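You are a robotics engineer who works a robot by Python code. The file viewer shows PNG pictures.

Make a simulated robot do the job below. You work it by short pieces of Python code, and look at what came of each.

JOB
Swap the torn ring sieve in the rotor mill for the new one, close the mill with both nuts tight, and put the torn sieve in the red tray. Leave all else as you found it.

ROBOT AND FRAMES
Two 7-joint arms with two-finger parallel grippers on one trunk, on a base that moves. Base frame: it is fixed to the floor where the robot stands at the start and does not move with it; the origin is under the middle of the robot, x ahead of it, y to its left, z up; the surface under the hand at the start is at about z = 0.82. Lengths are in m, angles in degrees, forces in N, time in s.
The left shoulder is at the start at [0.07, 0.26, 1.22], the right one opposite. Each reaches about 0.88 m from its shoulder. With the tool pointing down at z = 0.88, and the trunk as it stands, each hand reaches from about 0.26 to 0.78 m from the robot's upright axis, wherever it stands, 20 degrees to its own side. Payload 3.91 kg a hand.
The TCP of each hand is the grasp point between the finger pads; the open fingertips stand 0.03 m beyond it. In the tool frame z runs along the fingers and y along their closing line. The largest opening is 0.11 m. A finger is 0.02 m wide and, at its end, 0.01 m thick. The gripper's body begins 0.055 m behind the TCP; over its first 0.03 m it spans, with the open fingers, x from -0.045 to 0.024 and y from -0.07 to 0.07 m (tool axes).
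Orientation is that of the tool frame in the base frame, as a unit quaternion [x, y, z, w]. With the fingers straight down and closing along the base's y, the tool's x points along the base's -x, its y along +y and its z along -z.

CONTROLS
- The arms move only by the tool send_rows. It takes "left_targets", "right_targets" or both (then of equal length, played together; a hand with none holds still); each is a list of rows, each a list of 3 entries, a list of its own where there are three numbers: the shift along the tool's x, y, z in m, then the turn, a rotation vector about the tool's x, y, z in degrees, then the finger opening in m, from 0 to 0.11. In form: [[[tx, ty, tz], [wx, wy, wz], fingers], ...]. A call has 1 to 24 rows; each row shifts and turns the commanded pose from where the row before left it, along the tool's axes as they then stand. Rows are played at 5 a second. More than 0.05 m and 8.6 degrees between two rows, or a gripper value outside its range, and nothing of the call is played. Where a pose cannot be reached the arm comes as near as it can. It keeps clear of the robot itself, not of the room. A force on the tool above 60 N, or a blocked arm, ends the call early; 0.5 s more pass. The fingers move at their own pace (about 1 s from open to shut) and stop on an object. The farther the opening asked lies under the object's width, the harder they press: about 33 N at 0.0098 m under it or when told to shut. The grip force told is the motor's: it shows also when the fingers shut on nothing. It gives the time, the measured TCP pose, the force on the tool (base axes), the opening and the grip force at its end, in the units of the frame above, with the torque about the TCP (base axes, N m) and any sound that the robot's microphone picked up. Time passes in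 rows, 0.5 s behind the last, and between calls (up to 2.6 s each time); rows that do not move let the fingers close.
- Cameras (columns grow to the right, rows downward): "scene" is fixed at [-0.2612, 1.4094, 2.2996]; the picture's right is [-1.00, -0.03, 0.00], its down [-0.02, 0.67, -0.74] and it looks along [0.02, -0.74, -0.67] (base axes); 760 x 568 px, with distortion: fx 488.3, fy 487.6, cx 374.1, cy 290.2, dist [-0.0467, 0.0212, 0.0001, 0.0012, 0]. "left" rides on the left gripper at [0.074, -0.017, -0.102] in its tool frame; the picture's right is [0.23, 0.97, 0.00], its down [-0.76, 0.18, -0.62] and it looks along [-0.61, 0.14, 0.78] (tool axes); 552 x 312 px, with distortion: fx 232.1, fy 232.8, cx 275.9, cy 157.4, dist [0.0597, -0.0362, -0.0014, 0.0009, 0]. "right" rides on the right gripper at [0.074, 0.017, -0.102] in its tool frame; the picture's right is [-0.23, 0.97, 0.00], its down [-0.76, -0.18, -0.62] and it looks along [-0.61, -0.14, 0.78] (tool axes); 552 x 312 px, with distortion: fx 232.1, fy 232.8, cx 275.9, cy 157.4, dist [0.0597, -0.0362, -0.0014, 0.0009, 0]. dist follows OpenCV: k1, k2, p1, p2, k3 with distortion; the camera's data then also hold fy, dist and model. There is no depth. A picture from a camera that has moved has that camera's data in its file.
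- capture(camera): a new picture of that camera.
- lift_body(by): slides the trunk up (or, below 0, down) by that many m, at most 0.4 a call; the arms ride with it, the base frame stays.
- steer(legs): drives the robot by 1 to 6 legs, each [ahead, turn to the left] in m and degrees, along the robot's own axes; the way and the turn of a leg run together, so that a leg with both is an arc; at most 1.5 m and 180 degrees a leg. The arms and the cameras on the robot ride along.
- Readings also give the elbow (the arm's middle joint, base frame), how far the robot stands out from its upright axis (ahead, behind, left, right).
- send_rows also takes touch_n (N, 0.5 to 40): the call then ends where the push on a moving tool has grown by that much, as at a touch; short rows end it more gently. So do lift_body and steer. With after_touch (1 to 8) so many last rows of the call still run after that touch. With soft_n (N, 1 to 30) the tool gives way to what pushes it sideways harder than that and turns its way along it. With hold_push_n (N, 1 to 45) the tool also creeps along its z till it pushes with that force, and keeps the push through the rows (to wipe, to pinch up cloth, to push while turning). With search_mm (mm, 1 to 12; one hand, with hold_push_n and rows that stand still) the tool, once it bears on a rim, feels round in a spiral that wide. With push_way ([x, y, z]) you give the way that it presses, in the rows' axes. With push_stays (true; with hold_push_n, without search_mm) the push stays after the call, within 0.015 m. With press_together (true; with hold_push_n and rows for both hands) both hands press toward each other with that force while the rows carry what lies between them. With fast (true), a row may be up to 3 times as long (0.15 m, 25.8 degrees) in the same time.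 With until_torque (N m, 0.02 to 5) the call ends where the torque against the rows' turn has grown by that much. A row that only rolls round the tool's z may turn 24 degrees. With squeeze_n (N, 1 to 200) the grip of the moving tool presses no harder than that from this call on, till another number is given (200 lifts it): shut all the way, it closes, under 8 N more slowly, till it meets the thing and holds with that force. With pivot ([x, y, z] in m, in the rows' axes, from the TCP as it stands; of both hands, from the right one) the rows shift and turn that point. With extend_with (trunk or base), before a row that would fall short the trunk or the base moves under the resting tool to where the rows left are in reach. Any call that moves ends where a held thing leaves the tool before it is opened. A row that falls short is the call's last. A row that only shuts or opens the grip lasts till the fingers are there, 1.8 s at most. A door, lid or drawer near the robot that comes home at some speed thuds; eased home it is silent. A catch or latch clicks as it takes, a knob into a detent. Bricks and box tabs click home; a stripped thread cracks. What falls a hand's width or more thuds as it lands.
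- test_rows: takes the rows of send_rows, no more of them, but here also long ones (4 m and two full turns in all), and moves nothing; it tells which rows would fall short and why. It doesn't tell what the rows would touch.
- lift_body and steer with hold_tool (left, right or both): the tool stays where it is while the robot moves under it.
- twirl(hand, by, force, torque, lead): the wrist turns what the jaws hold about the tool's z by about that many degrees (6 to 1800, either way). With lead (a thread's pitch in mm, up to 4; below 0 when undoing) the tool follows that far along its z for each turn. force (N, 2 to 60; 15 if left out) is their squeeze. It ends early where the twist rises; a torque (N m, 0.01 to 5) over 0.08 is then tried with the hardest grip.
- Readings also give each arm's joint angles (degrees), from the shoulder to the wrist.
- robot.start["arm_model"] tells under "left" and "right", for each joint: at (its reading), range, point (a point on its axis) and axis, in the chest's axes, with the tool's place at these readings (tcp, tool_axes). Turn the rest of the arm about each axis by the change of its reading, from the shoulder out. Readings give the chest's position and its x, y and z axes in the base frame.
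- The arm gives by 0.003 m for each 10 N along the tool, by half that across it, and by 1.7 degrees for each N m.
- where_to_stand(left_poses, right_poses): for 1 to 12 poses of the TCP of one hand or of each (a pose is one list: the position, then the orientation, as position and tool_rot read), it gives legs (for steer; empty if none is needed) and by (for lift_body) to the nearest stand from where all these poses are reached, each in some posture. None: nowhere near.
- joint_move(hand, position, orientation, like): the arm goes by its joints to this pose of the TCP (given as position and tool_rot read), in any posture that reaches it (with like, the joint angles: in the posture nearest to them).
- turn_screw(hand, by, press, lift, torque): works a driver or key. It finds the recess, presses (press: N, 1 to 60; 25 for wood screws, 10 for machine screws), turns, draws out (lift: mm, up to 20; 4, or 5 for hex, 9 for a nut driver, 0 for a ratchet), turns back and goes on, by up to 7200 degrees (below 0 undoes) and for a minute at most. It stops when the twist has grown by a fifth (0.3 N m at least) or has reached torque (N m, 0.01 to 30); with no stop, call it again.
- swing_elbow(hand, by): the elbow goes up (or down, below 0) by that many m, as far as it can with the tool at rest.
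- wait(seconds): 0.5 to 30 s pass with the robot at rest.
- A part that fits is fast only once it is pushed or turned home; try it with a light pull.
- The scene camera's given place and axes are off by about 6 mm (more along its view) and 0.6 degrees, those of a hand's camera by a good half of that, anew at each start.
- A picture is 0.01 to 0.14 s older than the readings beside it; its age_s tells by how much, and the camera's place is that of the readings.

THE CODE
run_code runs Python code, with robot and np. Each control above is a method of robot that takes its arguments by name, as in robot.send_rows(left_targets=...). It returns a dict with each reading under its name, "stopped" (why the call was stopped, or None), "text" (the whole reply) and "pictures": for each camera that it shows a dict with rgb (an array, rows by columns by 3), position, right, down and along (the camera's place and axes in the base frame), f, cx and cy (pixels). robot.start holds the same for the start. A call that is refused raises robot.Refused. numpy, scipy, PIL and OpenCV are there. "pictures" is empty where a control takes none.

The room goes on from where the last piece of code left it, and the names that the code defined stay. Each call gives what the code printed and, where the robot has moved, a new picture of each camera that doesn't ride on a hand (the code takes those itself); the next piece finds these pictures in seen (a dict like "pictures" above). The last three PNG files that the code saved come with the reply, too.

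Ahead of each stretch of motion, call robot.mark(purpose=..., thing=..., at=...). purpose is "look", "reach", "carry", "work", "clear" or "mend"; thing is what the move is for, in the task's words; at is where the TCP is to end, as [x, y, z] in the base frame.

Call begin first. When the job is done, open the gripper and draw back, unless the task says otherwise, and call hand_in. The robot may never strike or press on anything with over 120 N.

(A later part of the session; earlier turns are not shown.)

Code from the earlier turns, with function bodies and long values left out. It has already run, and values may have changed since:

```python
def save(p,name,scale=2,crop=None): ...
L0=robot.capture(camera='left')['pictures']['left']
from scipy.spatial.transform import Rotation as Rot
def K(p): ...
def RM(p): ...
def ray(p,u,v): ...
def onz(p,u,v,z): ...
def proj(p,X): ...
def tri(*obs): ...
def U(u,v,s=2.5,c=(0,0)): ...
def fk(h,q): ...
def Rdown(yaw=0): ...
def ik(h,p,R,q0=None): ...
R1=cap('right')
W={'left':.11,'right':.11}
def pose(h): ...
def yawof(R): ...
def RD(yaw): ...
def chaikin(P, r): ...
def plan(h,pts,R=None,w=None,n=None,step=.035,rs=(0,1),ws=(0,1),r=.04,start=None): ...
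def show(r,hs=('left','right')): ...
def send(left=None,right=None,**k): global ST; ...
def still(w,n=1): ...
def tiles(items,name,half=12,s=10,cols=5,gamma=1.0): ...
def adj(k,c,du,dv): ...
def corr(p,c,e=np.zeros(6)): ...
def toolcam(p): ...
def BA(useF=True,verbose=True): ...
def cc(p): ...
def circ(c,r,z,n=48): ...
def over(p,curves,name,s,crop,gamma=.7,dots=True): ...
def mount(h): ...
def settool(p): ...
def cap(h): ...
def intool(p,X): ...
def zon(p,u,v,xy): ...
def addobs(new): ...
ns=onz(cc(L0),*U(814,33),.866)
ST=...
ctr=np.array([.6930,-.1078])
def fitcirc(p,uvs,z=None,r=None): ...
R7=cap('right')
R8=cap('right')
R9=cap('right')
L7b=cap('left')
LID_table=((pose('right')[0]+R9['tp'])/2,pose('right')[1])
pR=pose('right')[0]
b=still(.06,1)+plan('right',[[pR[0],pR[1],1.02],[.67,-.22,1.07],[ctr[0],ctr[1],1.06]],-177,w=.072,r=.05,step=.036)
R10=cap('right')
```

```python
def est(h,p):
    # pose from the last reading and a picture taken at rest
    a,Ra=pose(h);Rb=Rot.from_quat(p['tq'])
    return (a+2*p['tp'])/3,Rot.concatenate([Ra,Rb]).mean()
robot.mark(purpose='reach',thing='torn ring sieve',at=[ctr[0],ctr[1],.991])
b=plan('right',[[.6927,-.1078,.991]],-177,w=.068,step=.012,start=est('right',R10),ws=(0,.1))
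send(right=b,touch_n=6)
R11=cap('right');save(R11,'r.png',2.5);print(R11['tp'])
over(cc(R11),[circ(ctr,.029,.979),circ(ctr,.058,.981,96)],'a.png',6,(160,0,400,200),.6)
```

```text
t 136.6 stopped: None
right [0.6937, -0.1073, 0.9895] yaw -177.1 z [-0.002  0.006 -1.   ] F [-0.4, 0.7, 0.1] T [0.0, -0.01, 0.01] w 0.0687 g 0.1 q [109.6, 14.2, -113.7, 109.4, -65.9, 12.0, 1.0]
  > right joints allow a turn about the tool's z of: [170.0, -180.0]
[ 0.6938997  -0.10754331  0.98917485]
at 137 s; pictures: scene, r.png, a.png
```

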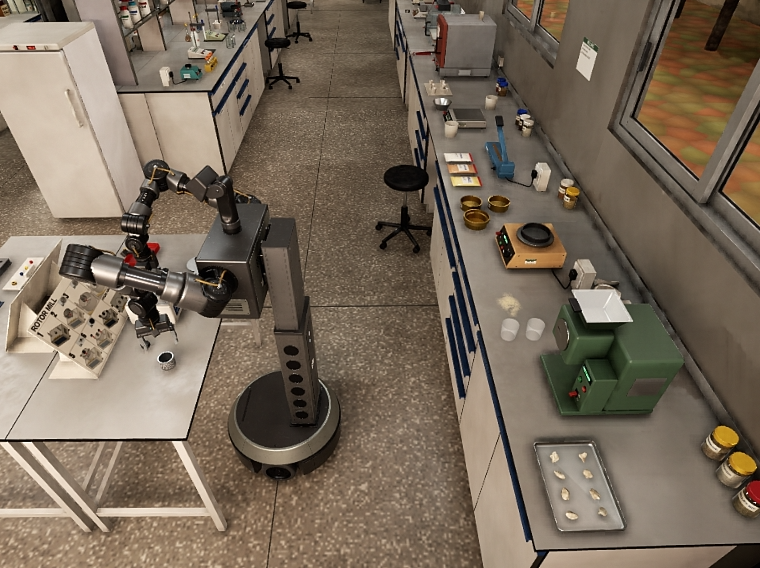

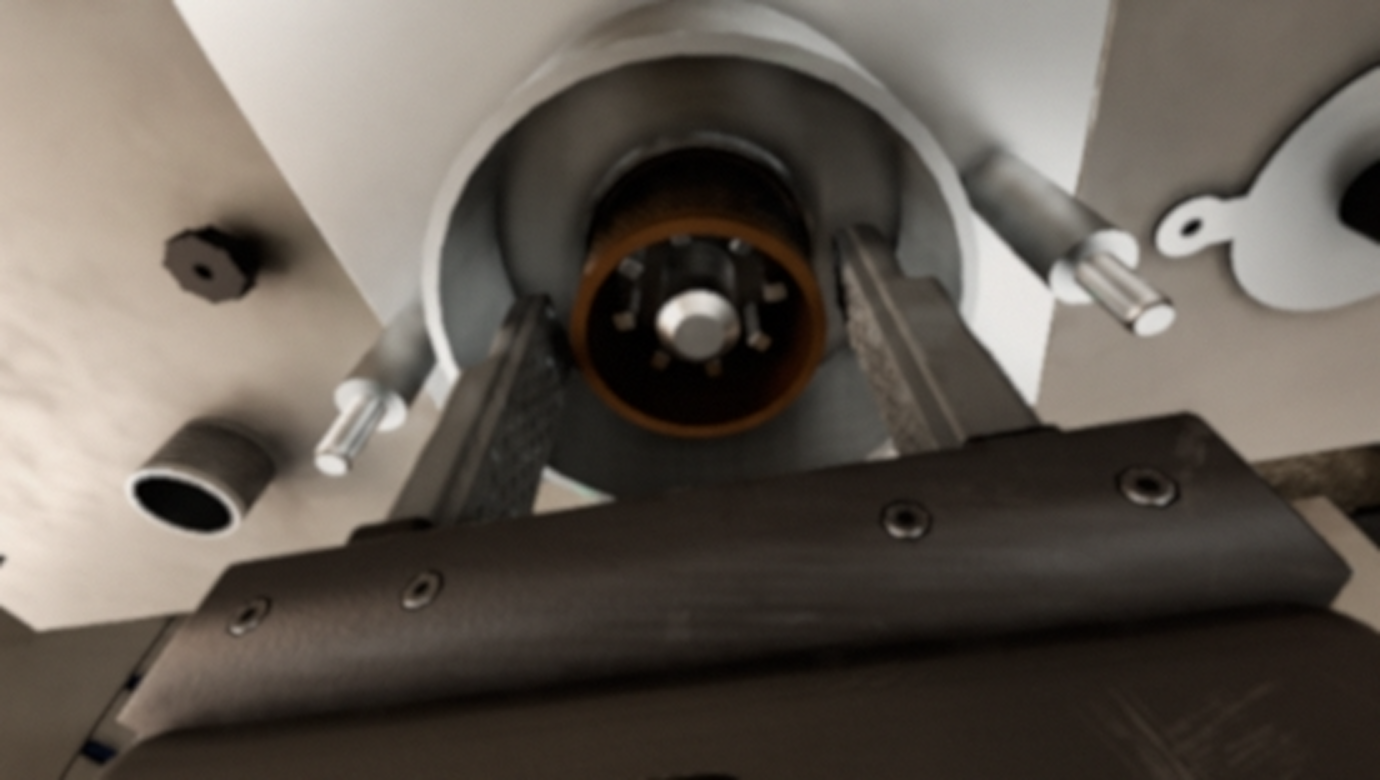

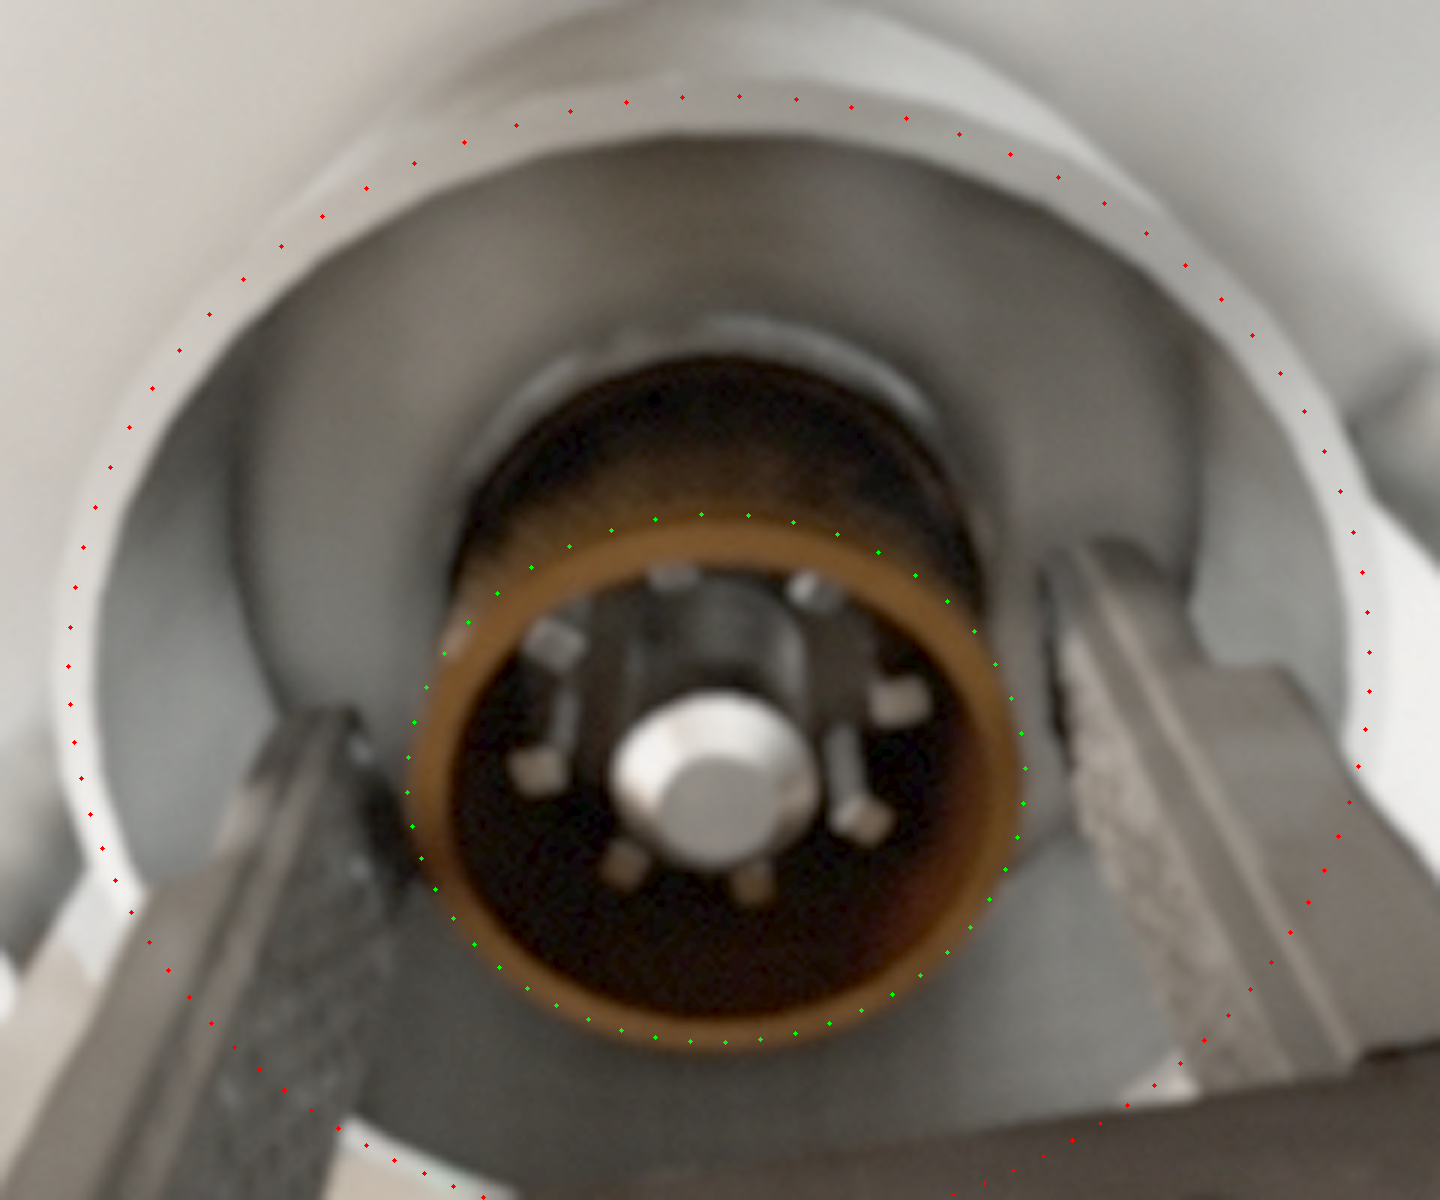

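```python
send(right=[[[-.001,0,0],[0,0,0],.064]]+still(0.0,1),squeeze_n=20)
R12=cap('right')
robot.mark(purpose='carry',thing='torn ring sieve',at=[.91,-.45,.885])
send(right=[[[0,0,-.005],[0,0,0],0.0] for _ in range(11)],touch_n=12)
R13=cap('right');save(R13,'r.png',2.5);print(R12['tp'],R13['tp'])
over(cc(R13),[],'a.png',6,(160,0,400,200),.6)
```

```text
t 137.7 stopped: None
right [0.693, -0.1066, 0.9895] yaw -177.1 z [-0.002  0.006 -1.   ] F [-0.6, 0.3, 0.9] T [0.0, -0.03, -0.02] w 0.0575 g 17.6 q [109.6, 14.3, -113.6, 109.6, -66.0, 12.0, 1.2]
  > right joints allow a turn about the tool's z of: [170.0, -180.0]
t 140.4 stopped: None
right [0.6908, -0.108, 1.0442] yaw -177.1 z [-0.002  0.006 -1.   ] F [-0.9, 0.0, -0.4] T [-0.02, 0.04, 0.01] w 0.0575 g 17.3 q [115.7, 15.1, -111.1, 110.4, -68.0, 18.5, 1.6]
  > right joints allow a turn about the tool's z of: [170.0, -180.0]
[ 0.69304377 -0.10647894  0.988998  ] [ 0.69084806 -0.10689681  1.04407234]
at 140 s; pictures: scene, r.png, a.png
```

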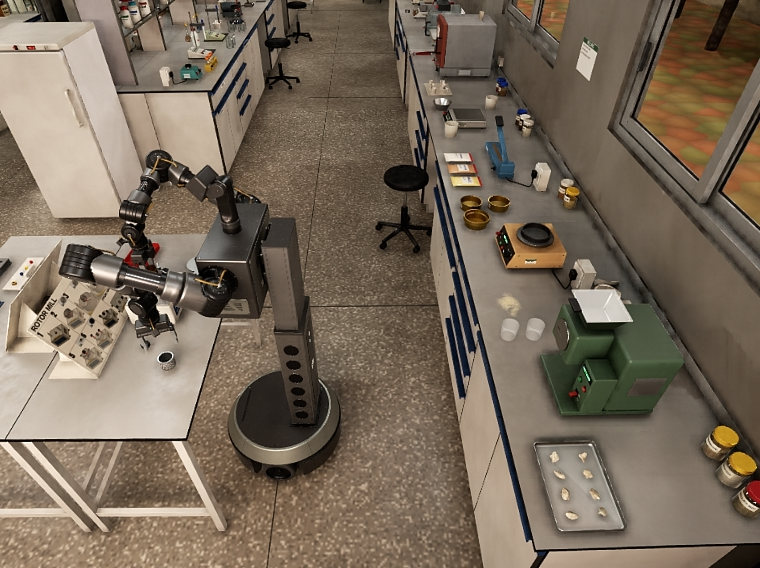

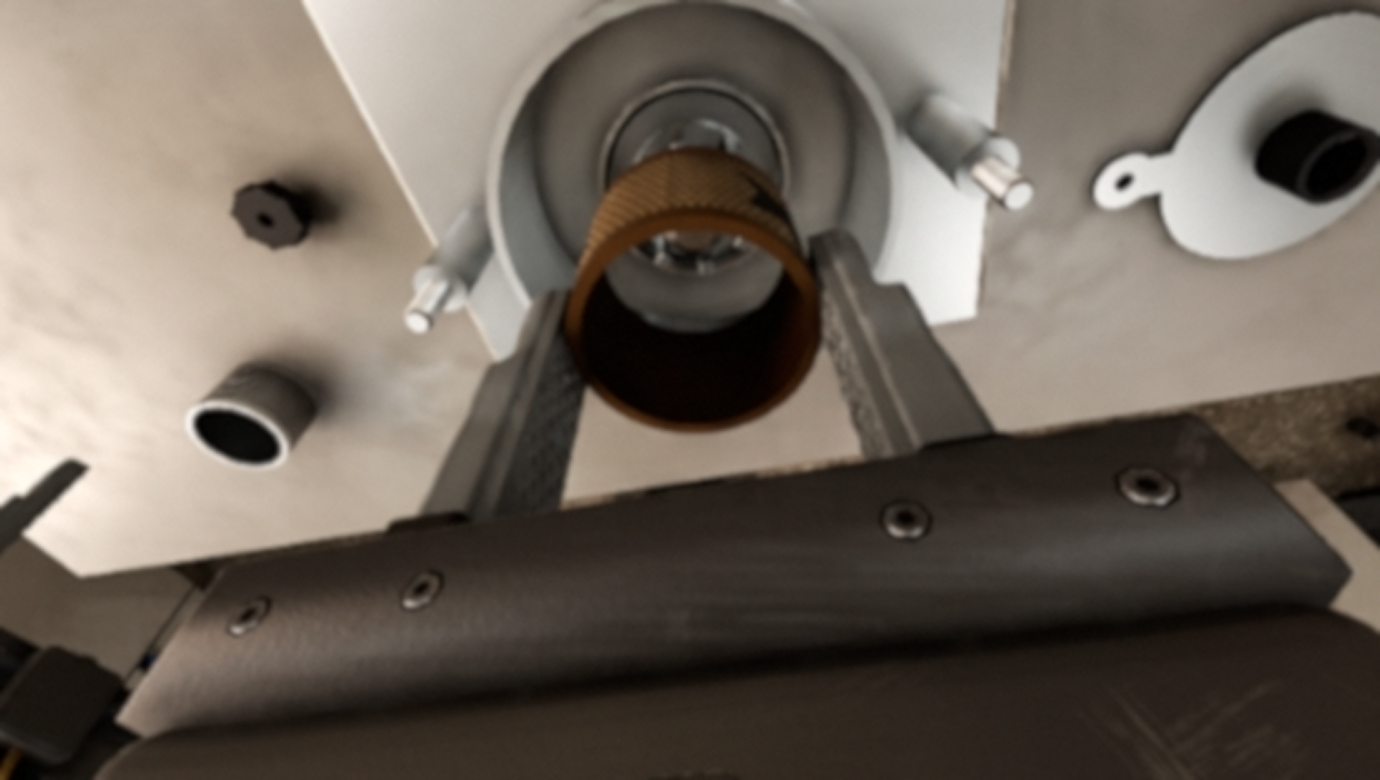

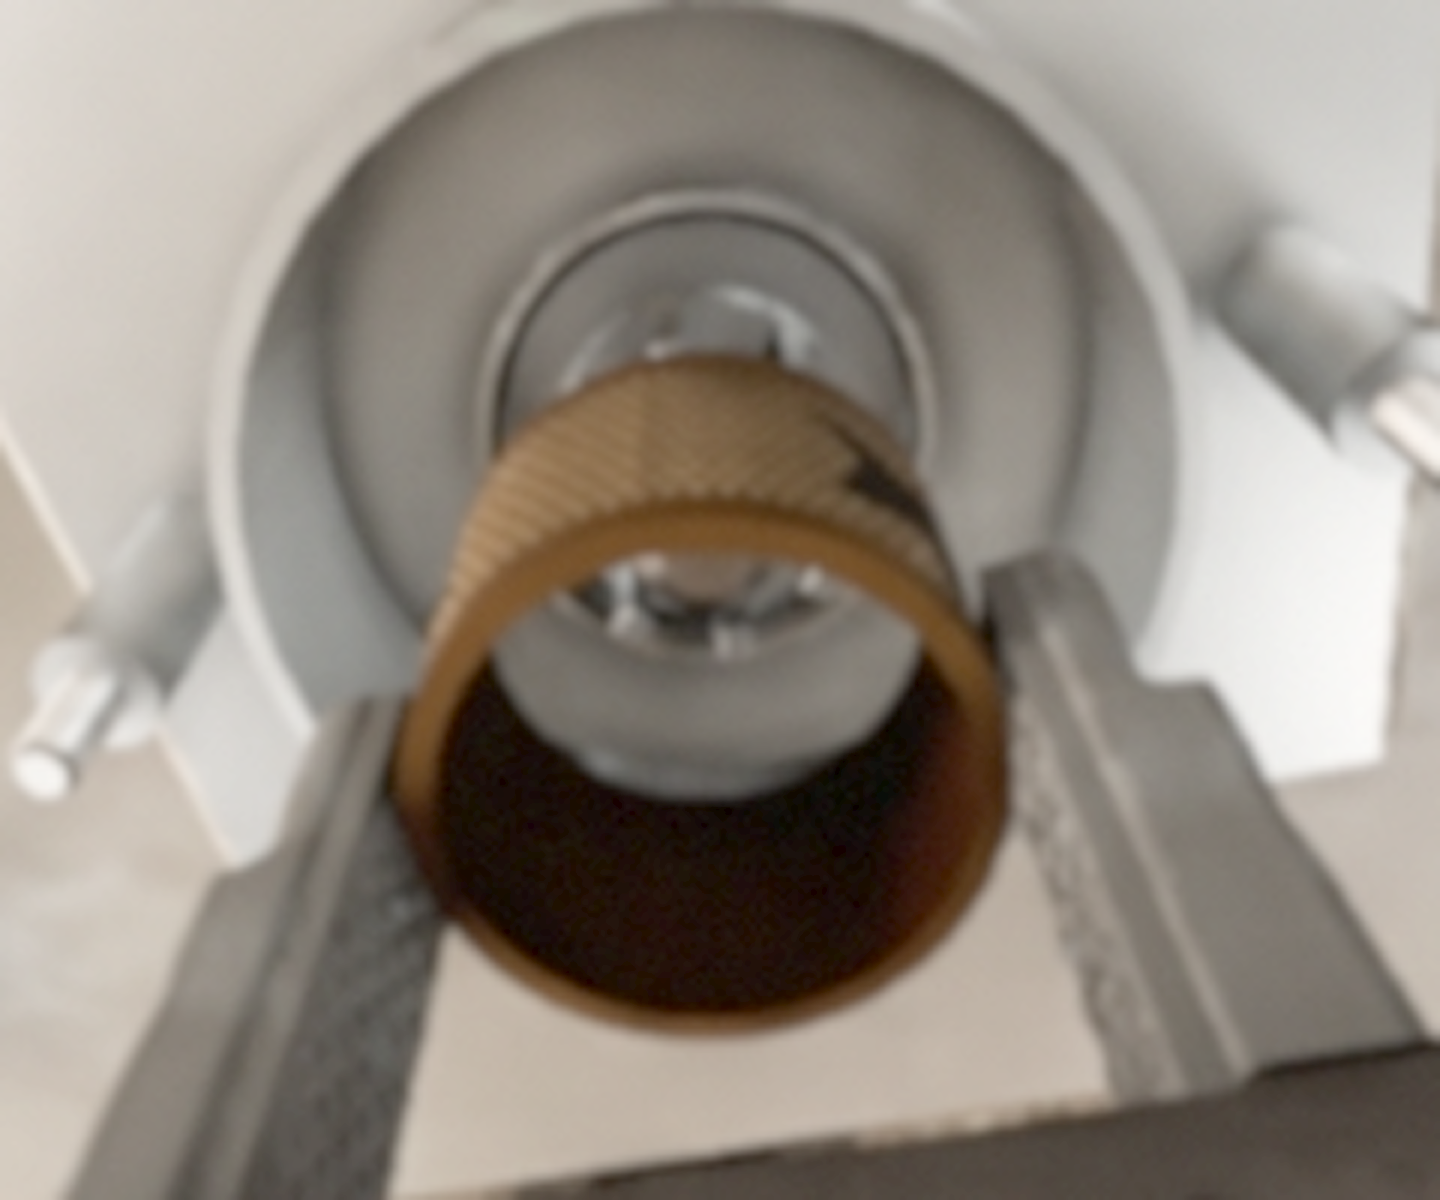

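```python
L8=cap('left');print(L8['tp'],L7b['tp'],Rot.from_quat(L8['tq']).as_matrix()[:,2])
t=tri((cc(L7b),*U(495,597,10,(235,30))),(cc(R10),*U(254,424)),(cc(R11),*U(185,500)),(cc(R13),*U(239,432)),(cc(L0),*U(814,34)));print(t)
print(fitcirc(cc(L7b),[U(*uv,10,(235,30)) for uv in[(162,600),(826,595),(490,921),(495,272)]],z=t[0][2]))
print(fitcirc(cc(L7b),[U(*uv,10,(235,30)) for uv in[(213,600),(780,595),(490,872),(500,320)]],z=t[0][2]))
print(fitcirc(cc(L7b),[U(*uv,10,(235,30)) for uv in[(260,520),(330,635),(490,687),(650,625),(725,500)]],z=.821))
pR=pose('right')[0]
b=plan('right',[[.70,-.118,1.085],[.89,-.41,1.03],[.908,-.435,.96],[.908,-.435,.893]],170,r=.05,step=.036)
print(len(b),robot.test_rows(right_targets=b+[[[0,0,.015],[0,0,0],0]])['text'])
```

```text
[0.55227602 0.21418037 0.96217254] [0.55256291 0.2138159  0.96214585] [-0.01385765  0.00733354 -0.99987708]
(array([0.5589, 0.2148, 0.8613]), [0.0013, 0.0014, 0.0007, 0.0021, 0.0024])
(array([0.5592, 0.2117, 0.8932, 0.0299]), np.float64(0.0))
(array([ 0.559 ,  0.2125, -0.1873,  0.0254]), np.float64(0.0001))
(array([0.5585, 0.2132, 0.821 , 0.0251]), np.float64(0.0003))
17 right hand would fall short: row 15, 18 (row 15: joint 3 at its end (1 is at the shoulder); short by 0.012 m and 0.0 degrees; another posture of the arm reaches the last pose; with extend_with the robot looks for a place from which the rows are in reach)
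at 140 s; pictures: scene
```

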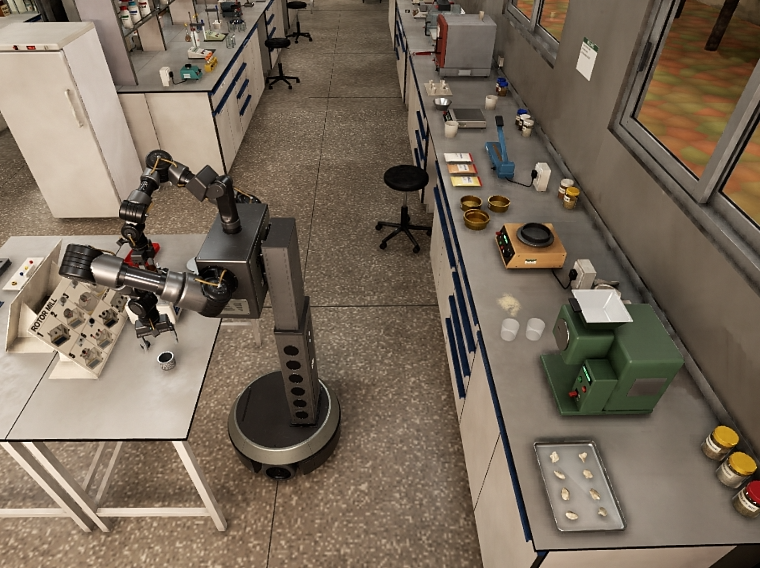

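```python
for uv in [(590,240),(392,278),(628,378)]: print(onz(cc(R1),*U(*uv),.838).round(3))
for uv in [(578,257),(415,290),(610,360)]: print('floor',onz(cc(R1),*U(*uv),.824).round(3))
for tx,ty in[(.905,-.425),(.902,-.42),(.90,-.43)]:
    b=plan('right',[[.70,-.118,1.085],[tx-.02,ty+.025,1.03],[tx,ty,.96],[tx,ty,.893]],175,r=.05,step=.036)
    print(tx,ty,len(b),robot.test_rows(right_targets=b+[[[0,0,.018],[0,0,0],0]])['text'])
```

```text
[ 0.858 -0.373  0.838]
[ 0.854 -0.528  0.838]
[ 0.984 -0.382  0.838]
floor [ 0.874 -0.39   0.824]
floor [ 0.873 -0.526  0.824]
floor [ 0.971 -0.396  0.824]
0.905 -0.425 17 right hand would fall short: row 18 (row 18: joint 3 at its end (1 is at the shoulder); short by 0.009 m and 0.0 degrees; another posture of the arm reaches the last pose; with extend_with the robot looks for a place from which the rows are in reach)
0.902 -0.42 16 every row is in reach
0.9 -0.43 17 every row is in reach
at 140 s; pictures: scene
```

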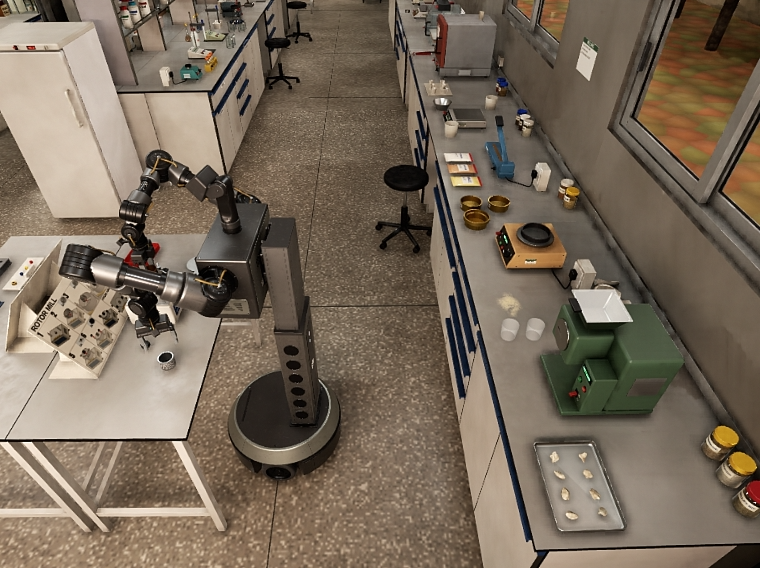

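```python
ns=np.array([.559,.213,.863])
tx,ty=.914,-.436
b=plan('right',[[.70,-.118,1.085],[tx-.02,ty+.03,1.035],[tx,ty,.978]],175,r=.05,step=.036)
a=plan('left',[[ns[0],ns[1],.960]],-70,w=.08,n=len(b),start=est('left',L8))
t=robot.test_rows(left_targets=a,right_targets=b)['text'];print(len(b),t)
if t.startswith('every'):
    robot.mark(purpose='carry',thing='torn ring sieve',at=[tx,ty,.879])
    send(left=a,right=b)
    R14=cap('right');L9=cap('left');print(R14['tp'],L9['tp'])
    over(cc(R14),[circ(R14['tp'],.029,.824)],'r.png',2.5,(0,0,552,312),.8)
    over(cc(L9),[circ(L9['tp'],.029,.863)],'l.png',2.5,(0,0,552,312),.8)
```

```text
15 right hand would fall short: row 14, 15 (row 14: joint 3 at its end (1 is at the shoulder); short by 0.025 m and 0.0 degrees; another posture of the arm reaches the last pose; with extend_with the robot looks for a place from which the rows are in reach)
at 140 s; pictures: scene
```

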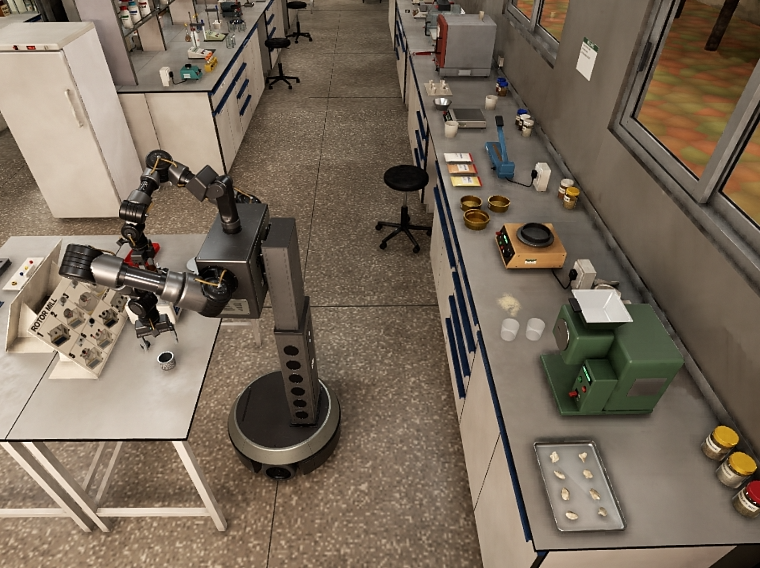

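```python
c=np.array(ST['chest position']);print(c)
for p in([.914,-.436,.978],[.914,-.436,.88],[.908,-.435,.88]):
    for q0 in (ST['right_joint angles'],[90,20,-110,30,-80,30,-60]):
        print(p,*ik('right',np.array(p)-c,Rdown(175),q0))
def lean(yaw,deg,az=-16):
    ax=np.array([np.sin(np.radians(az)),-np.cos(np.radians(az)),0])
    return Rot.from_rotvec(ax*np.radians(deg))*RD(yaw)
print(lean(175,3).as_matrix()[:,2])
for tx,ty,z,ln,stp in[(.914,-.436,.978,0,.022),(.910,-.432,.978,0,.03),(.914,-.436,.978,2,.03),(.914,-.436,.893,2,.03),(.914,-.436,.893,3,.03),(.914,-.436,.893,4,.03)]:
    b=plan('right',[[.70,-.118,1.085],[tx-.02,ty+.03,1.035],[tx,ty,.98],[tx,ty,z]],lean(175,ln),r=.05,step=stp)
    print(tx,ty,z,ln,len(b),robot.test_rows(right_targets=(b+[[[0,0,.015],[0,0,0],0]])[:24])['text'][:130])
```

```text
[ 2.1620e-01 -2.0000e-04  1.2272e+00]
[0.914, -0.436, 0.978] [  97.   16. -146.   25.  -65.   51.  -67.] 7.1
[0.914, -0.436, 0.978] [  97.   16. -146.   25.  -65.   51.  -67.] 7.1
[0.914, -0.436, 0.88] [  86.   16. -146.   20.  -54.   49.  -60.] 8.5
[0.914, -0.436, 0.88] [  86.   16. -146.   20.  -54.   49.  -60.] 8.5
[0.908, -0.435, 0.88] [  86.   16. -146.   21.  -55.   49.  -61.] 4.8
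[0.908, -0.435, 0.88] [  86.   16. -146.   21.  -55.   49.  -61.] 4.8
[ 0.05030855 -0.01442574 -0.99862953]
0.914 -0.436 0.978 0 23 right hand would fall short: row 21, 22 (row 21: joint 3 at its end (1 is at the shoulder); short by 0.011 m and 0.0 degrees; anot
0.91 -0.432 0.978 0 17 right hand would fall short: row 16 (row 16: joint 3 at its end (1 is at the shoulder); short by 0.01 m and 0.0 degrees; another p
0.914 -0.436 0.978 2 17 every row is in reach
0.914 -0.436 0.893 2 20 right hand would fall short: row 19 (row 19: joint 3 at its end (1 is at the shoulder); short by 0.022 m and 0.0 degrees; another 
0.914 -0.436 0.893 3 20 every row is in reach
0.914 -0.436 0.893 4 20 every row is in reach
at 140 s; pictures: scene
```

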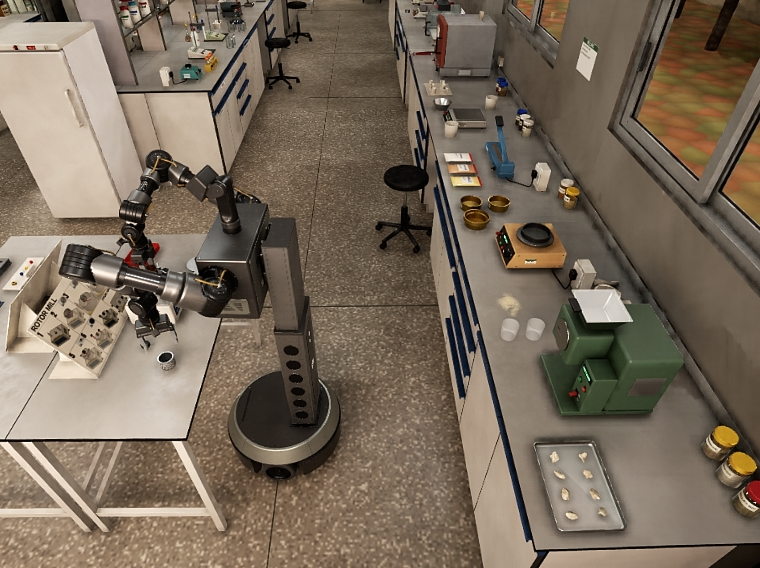

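```python
tx,ty=.913,-.437
b=plan('right',[[.70,-.118,1.088],[tx-.02,ty+.03,1.035],[tx,ty,.98],[tx,ty,.897]],lean(175,4),r=.05,step=.032)
a=plan('left',[[ns[0],ns[1],.93],[ns[0],ns[1],.874]],-70,w=.078,n=len(b),start=est('left',L8),r=.02)
t=robot.test_rows(left_targets=a,right_targets=b)['text'];print(len(b),t)
if t.startswith('every'):
    robot.mark(purpose='carry',thing='torn ring sieve',at=[tx,ty,.879])
    send(left=a,right=b)
    R14=cap('right');L9=cap('left');print(R14['tp'],L9['tp'])
    over(cc(R14),[circ(R14['tp']+[.005,0,0],.029,.824)],'r.png',2.5,(0,0,552,312),.8)
    over(cc(L9),[circ(L9['tp'],.029,.863),circ(L9['tp'],.029,.821)],'l.png',6,(160,20,400,220),.8)
```

```text
19 every row is in reach
t 144.7 stopped: None
left [0.5596, 0.2128, 0.8732] yaw -69.9 z [-0.003 -0.    -1.   ] F [0.5, -0.4, 0.0] T [-0.02, -0.03, 0.0] w 0.0779 g 0.0 q [99.1, 25.4, -127.3, 137.1, -60.0, -17.5, 124.2]
right [0.9167, -0.4387, 0.8999] yaw 175.0 z [ 0.069 -0.025 -0.997] F [-0.4, 0.4, -1.0] T [-0.04, -0.03, 0.03] w 0.0575 g 17.2 q [90.8, 17.9, -143.4, 26.4, -56.0, 43.5, -60.9]
  > left joints allow a turn about the tool's z of: [290.0, -50.0]
  > right joints allow a turn about the tool's z of: [240.0, -110.0]
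[ 0.91553249 -0.43646045  0.89886779] [0.558679   0.2116011  0.87259046]
at 145 s; pictures: scene, r.png, l.png
```

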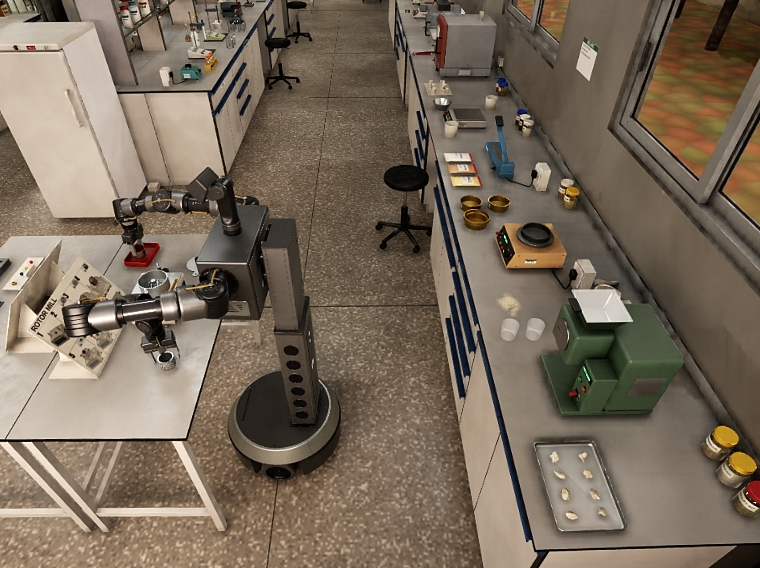

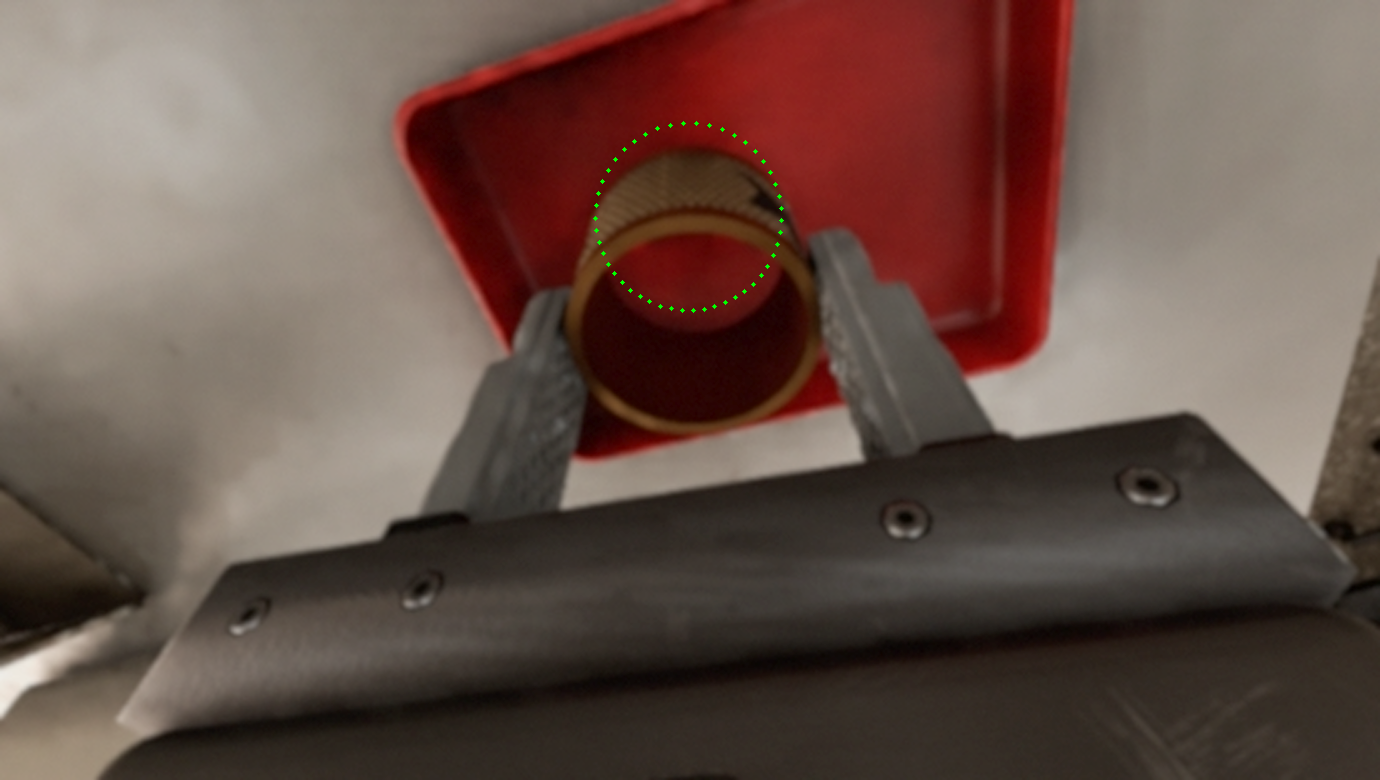

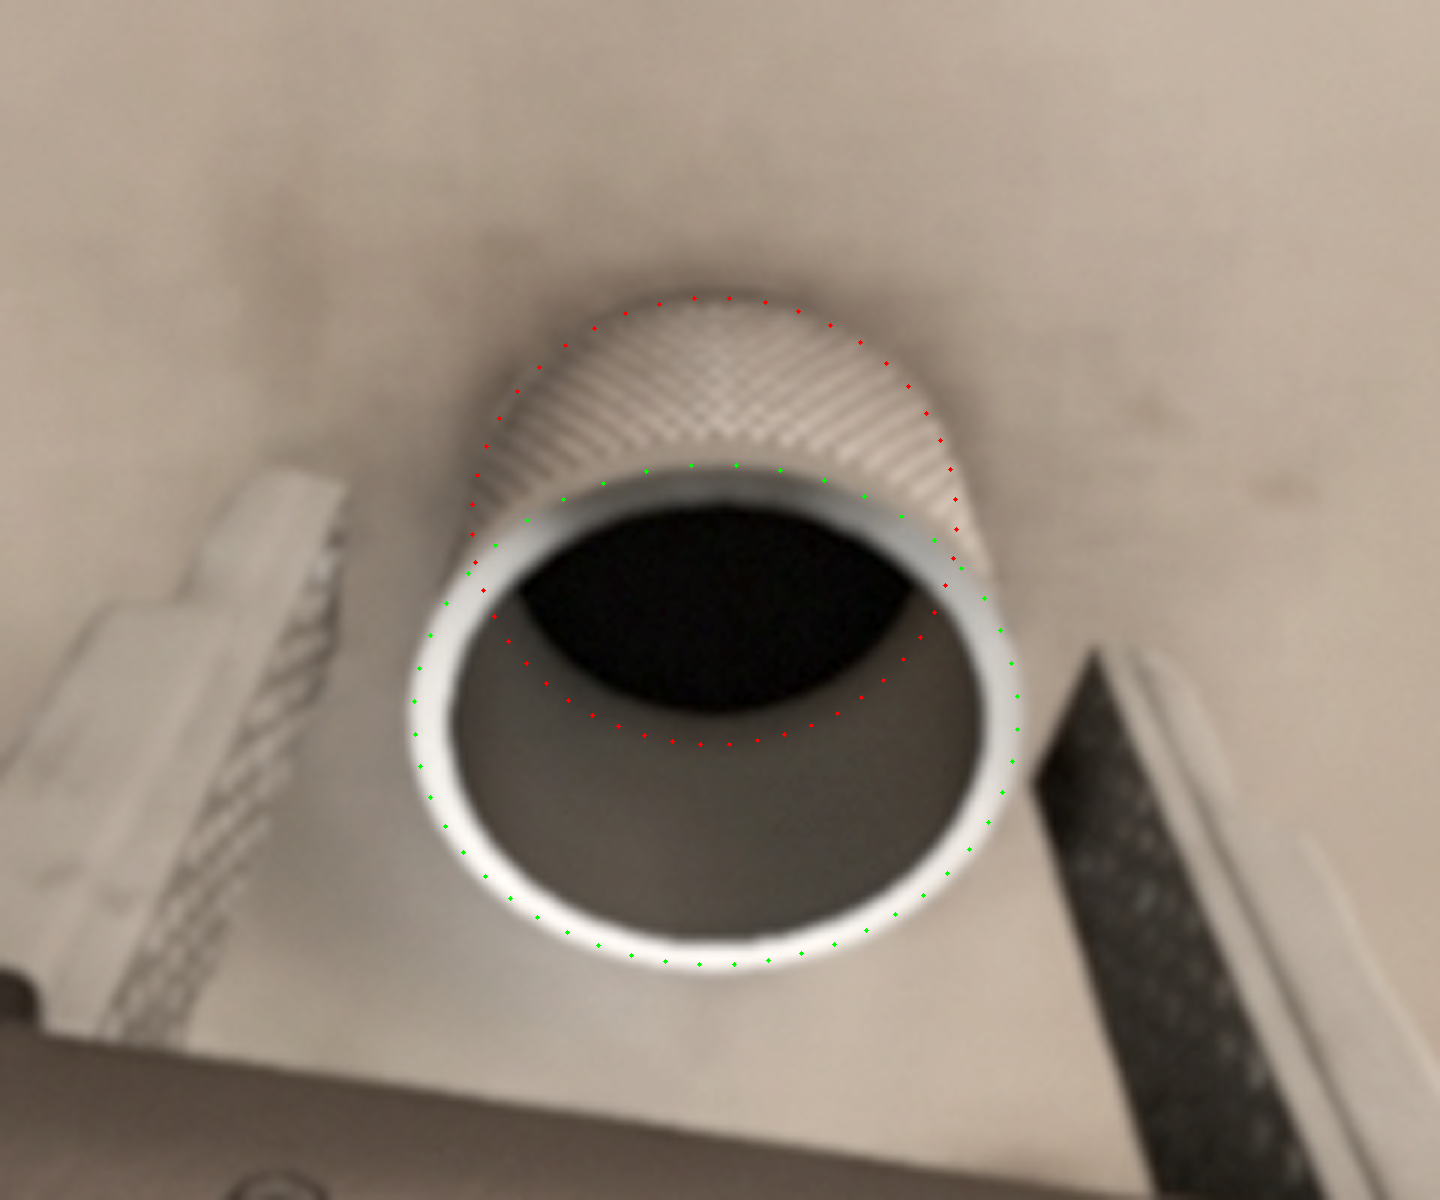

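```python
d=pose('right')[1].inv().apply([-.0004,0,-.004]).tolist()
robot.mark(purpose='carry',thing='torn ring sieve',at=[tx,ty,.879])
send(right=[[d,[0,0,0],0.0] for _ in range(8)],touch_n=3)
R15=cap('right');save(R15,'r.png',2.5)
```

```text
t 146.4 stopped: stopped in row 6 (right hand): the force on the tool changed by as much as was asked; the commanded pose now lies on the row's line, as far along as the tool got
right [0.9141, -0.4363, 0.8823] yaw 175.1 z [ 0.067 -0.023 -0.997] F [-0.3, -0.1, 0.5] T [-0.04, 0.0, 0.0] w 0.0575 g 17.7 q [89.1, 18.1, -142.2, 26.5, -54.9, 41.9, -60.4]
  > right joints allow a turn about the tool's z of: [240.0, -120.0]
  > stopped in row 6 (right hand): the force on the tool changed by as much as was asked; the commanded pose now lies on the row's line, as far along as the tool got
at 146 s; pictures: scene, r.png
```

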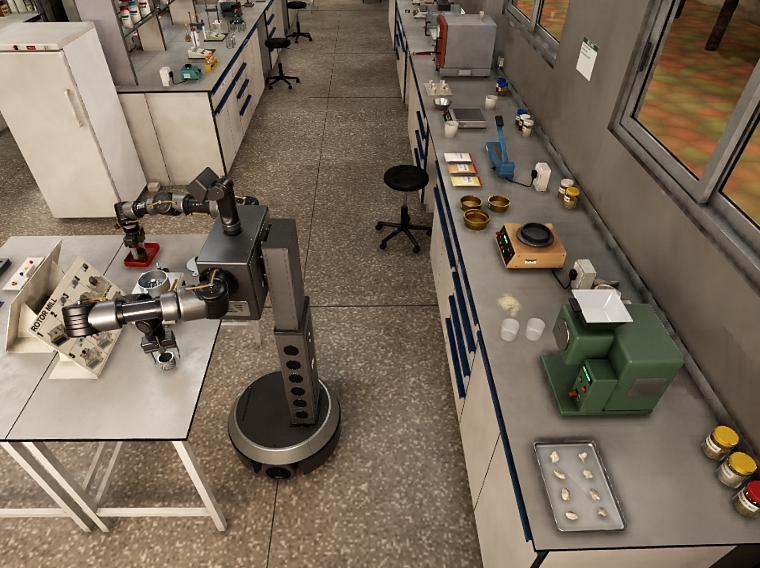

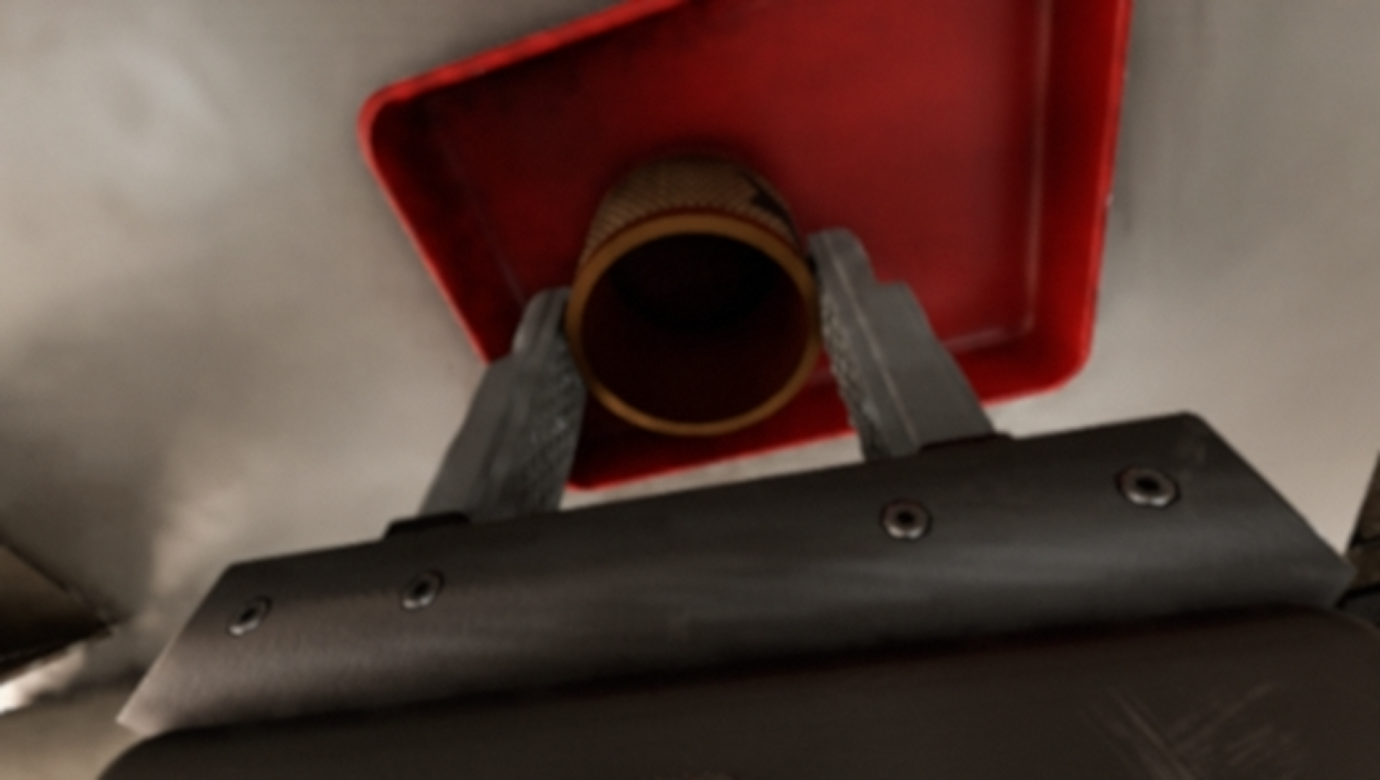

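```python
robot.mark(purpose='reach',thing='new ring sieve',at=[ns[0],ns[1],.873])
send(left=still(0.0,1),right=still(.074,1),squeeze_n=22)
L10=cap('left');R16=cap('right')
pL=pose('left')[0];pR=pose('right')[0]
a=plan('left',[[pL[0]+.004,pL[1]-.004,.92],[.64,.07,1.07],[.675,-.025,1.088],[ctr[0],ctr[1],1.085],[ctr[0],ctr[1],1.047]],-75,r=.04,step=.03,start=est('left',L10))
lt=LID_table[0]
b=plan('right',[[pR[0]-.006,pR[1]+.002,.955],[lt[0],lt[1],.96],[lt[0],lt[1],.92]],LID_table[1],w=.06,n=len(a),ws=(.3,1),r=.04,start=est('right',R16))
t=robot.test_rows(left_targets=a,right_targets=b)['text'];print(len(a),t)
if t.startswith('every'):
    robot.mark(purpose='carry',thing='new ring sieve',at=[ctr[0],ctr[1],.989])
    send(left=a,right=b)
    R17=cap('right');L11=cap('left');print(R17['tp'],L11['tp'])
    save(R17,'r.png',2.5)
    over(cc(L11),[circ(L11['tp'],.029,L11['tp'][2]-.0096),circ(L11['tp'],.029,L11['tp'][2]-.0516),circ(ctr,.031,.94),circ(ctr,.056,.981,96)],'l.png',6,(160,0,400,200),.8)
```

```text
t 147.9 stopped: None
left [0.5596, 0.2125, 0.872] yaw -69.9 z [-0.004 -0.002 -1.   ] F [0.0, 0.2, -0.3] T [0.02, 0.0, -0.03] w 0.0563 g 19.4 q [99.0, 25.4, -127.3, 136.9, -60.0, -17.6, 124.1]
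right [0.9141, -0.4363, 0.8821] yaw 175.1 z [ 0.067 -0.023 -0.997] F [1.1, -0.2, -0.7] T [-0.01, 0.0, -0.03] w 0.0744 g 0.1 q [89.1, 18.1, -142.2, 26.4, -54.8, 41.9, -60.4]
  > left_mean force: [0.1, -0.11, 0.18]
  > right_mean force: [-0.1, -0.01, 0.07]
  > left joints allow a turn about the tool's z of: [290.0, -50.0]
  > right joints allow a turn about the tool's z of: [240.0, -120.0]
18 every row is in reach
t 152.5 stopped: None
left [0.692, -0.1084, 1.0497] yaw -75.1 z [ 0.004 -0.001 -1.   ] F [-0.7, -0.5, 0.0] T [0.0, 0.0, -0.01] w 0.0563 g 19.3 q [119.4, -18.2, -114.3, 79.2, -61.1, 33.1, 114.7]
right [0.6174, -0.411, 0.9181] yaw -177.3 z [ 0.006  0.002 -1.   ] F [-0.6, 0.7, 0.3] T [-0.01, 0.0, 0.01] w 0.0592 g 0.1 q [105.8, 63.2, -120.4, 123.0, -72.4, -3.0, -35.2]
  > left joints allow a turn about the tool's z of: [40.0, -60.0]
  > right joints allow a turn about the tool's z of: [200.0, -130.0]
[ 0.61719757 -0.41046471  0.91912458] [ 0.69107787 -0.10771221  1.04948241]
at 152 s; pictures: scene, r.png, l.png
```

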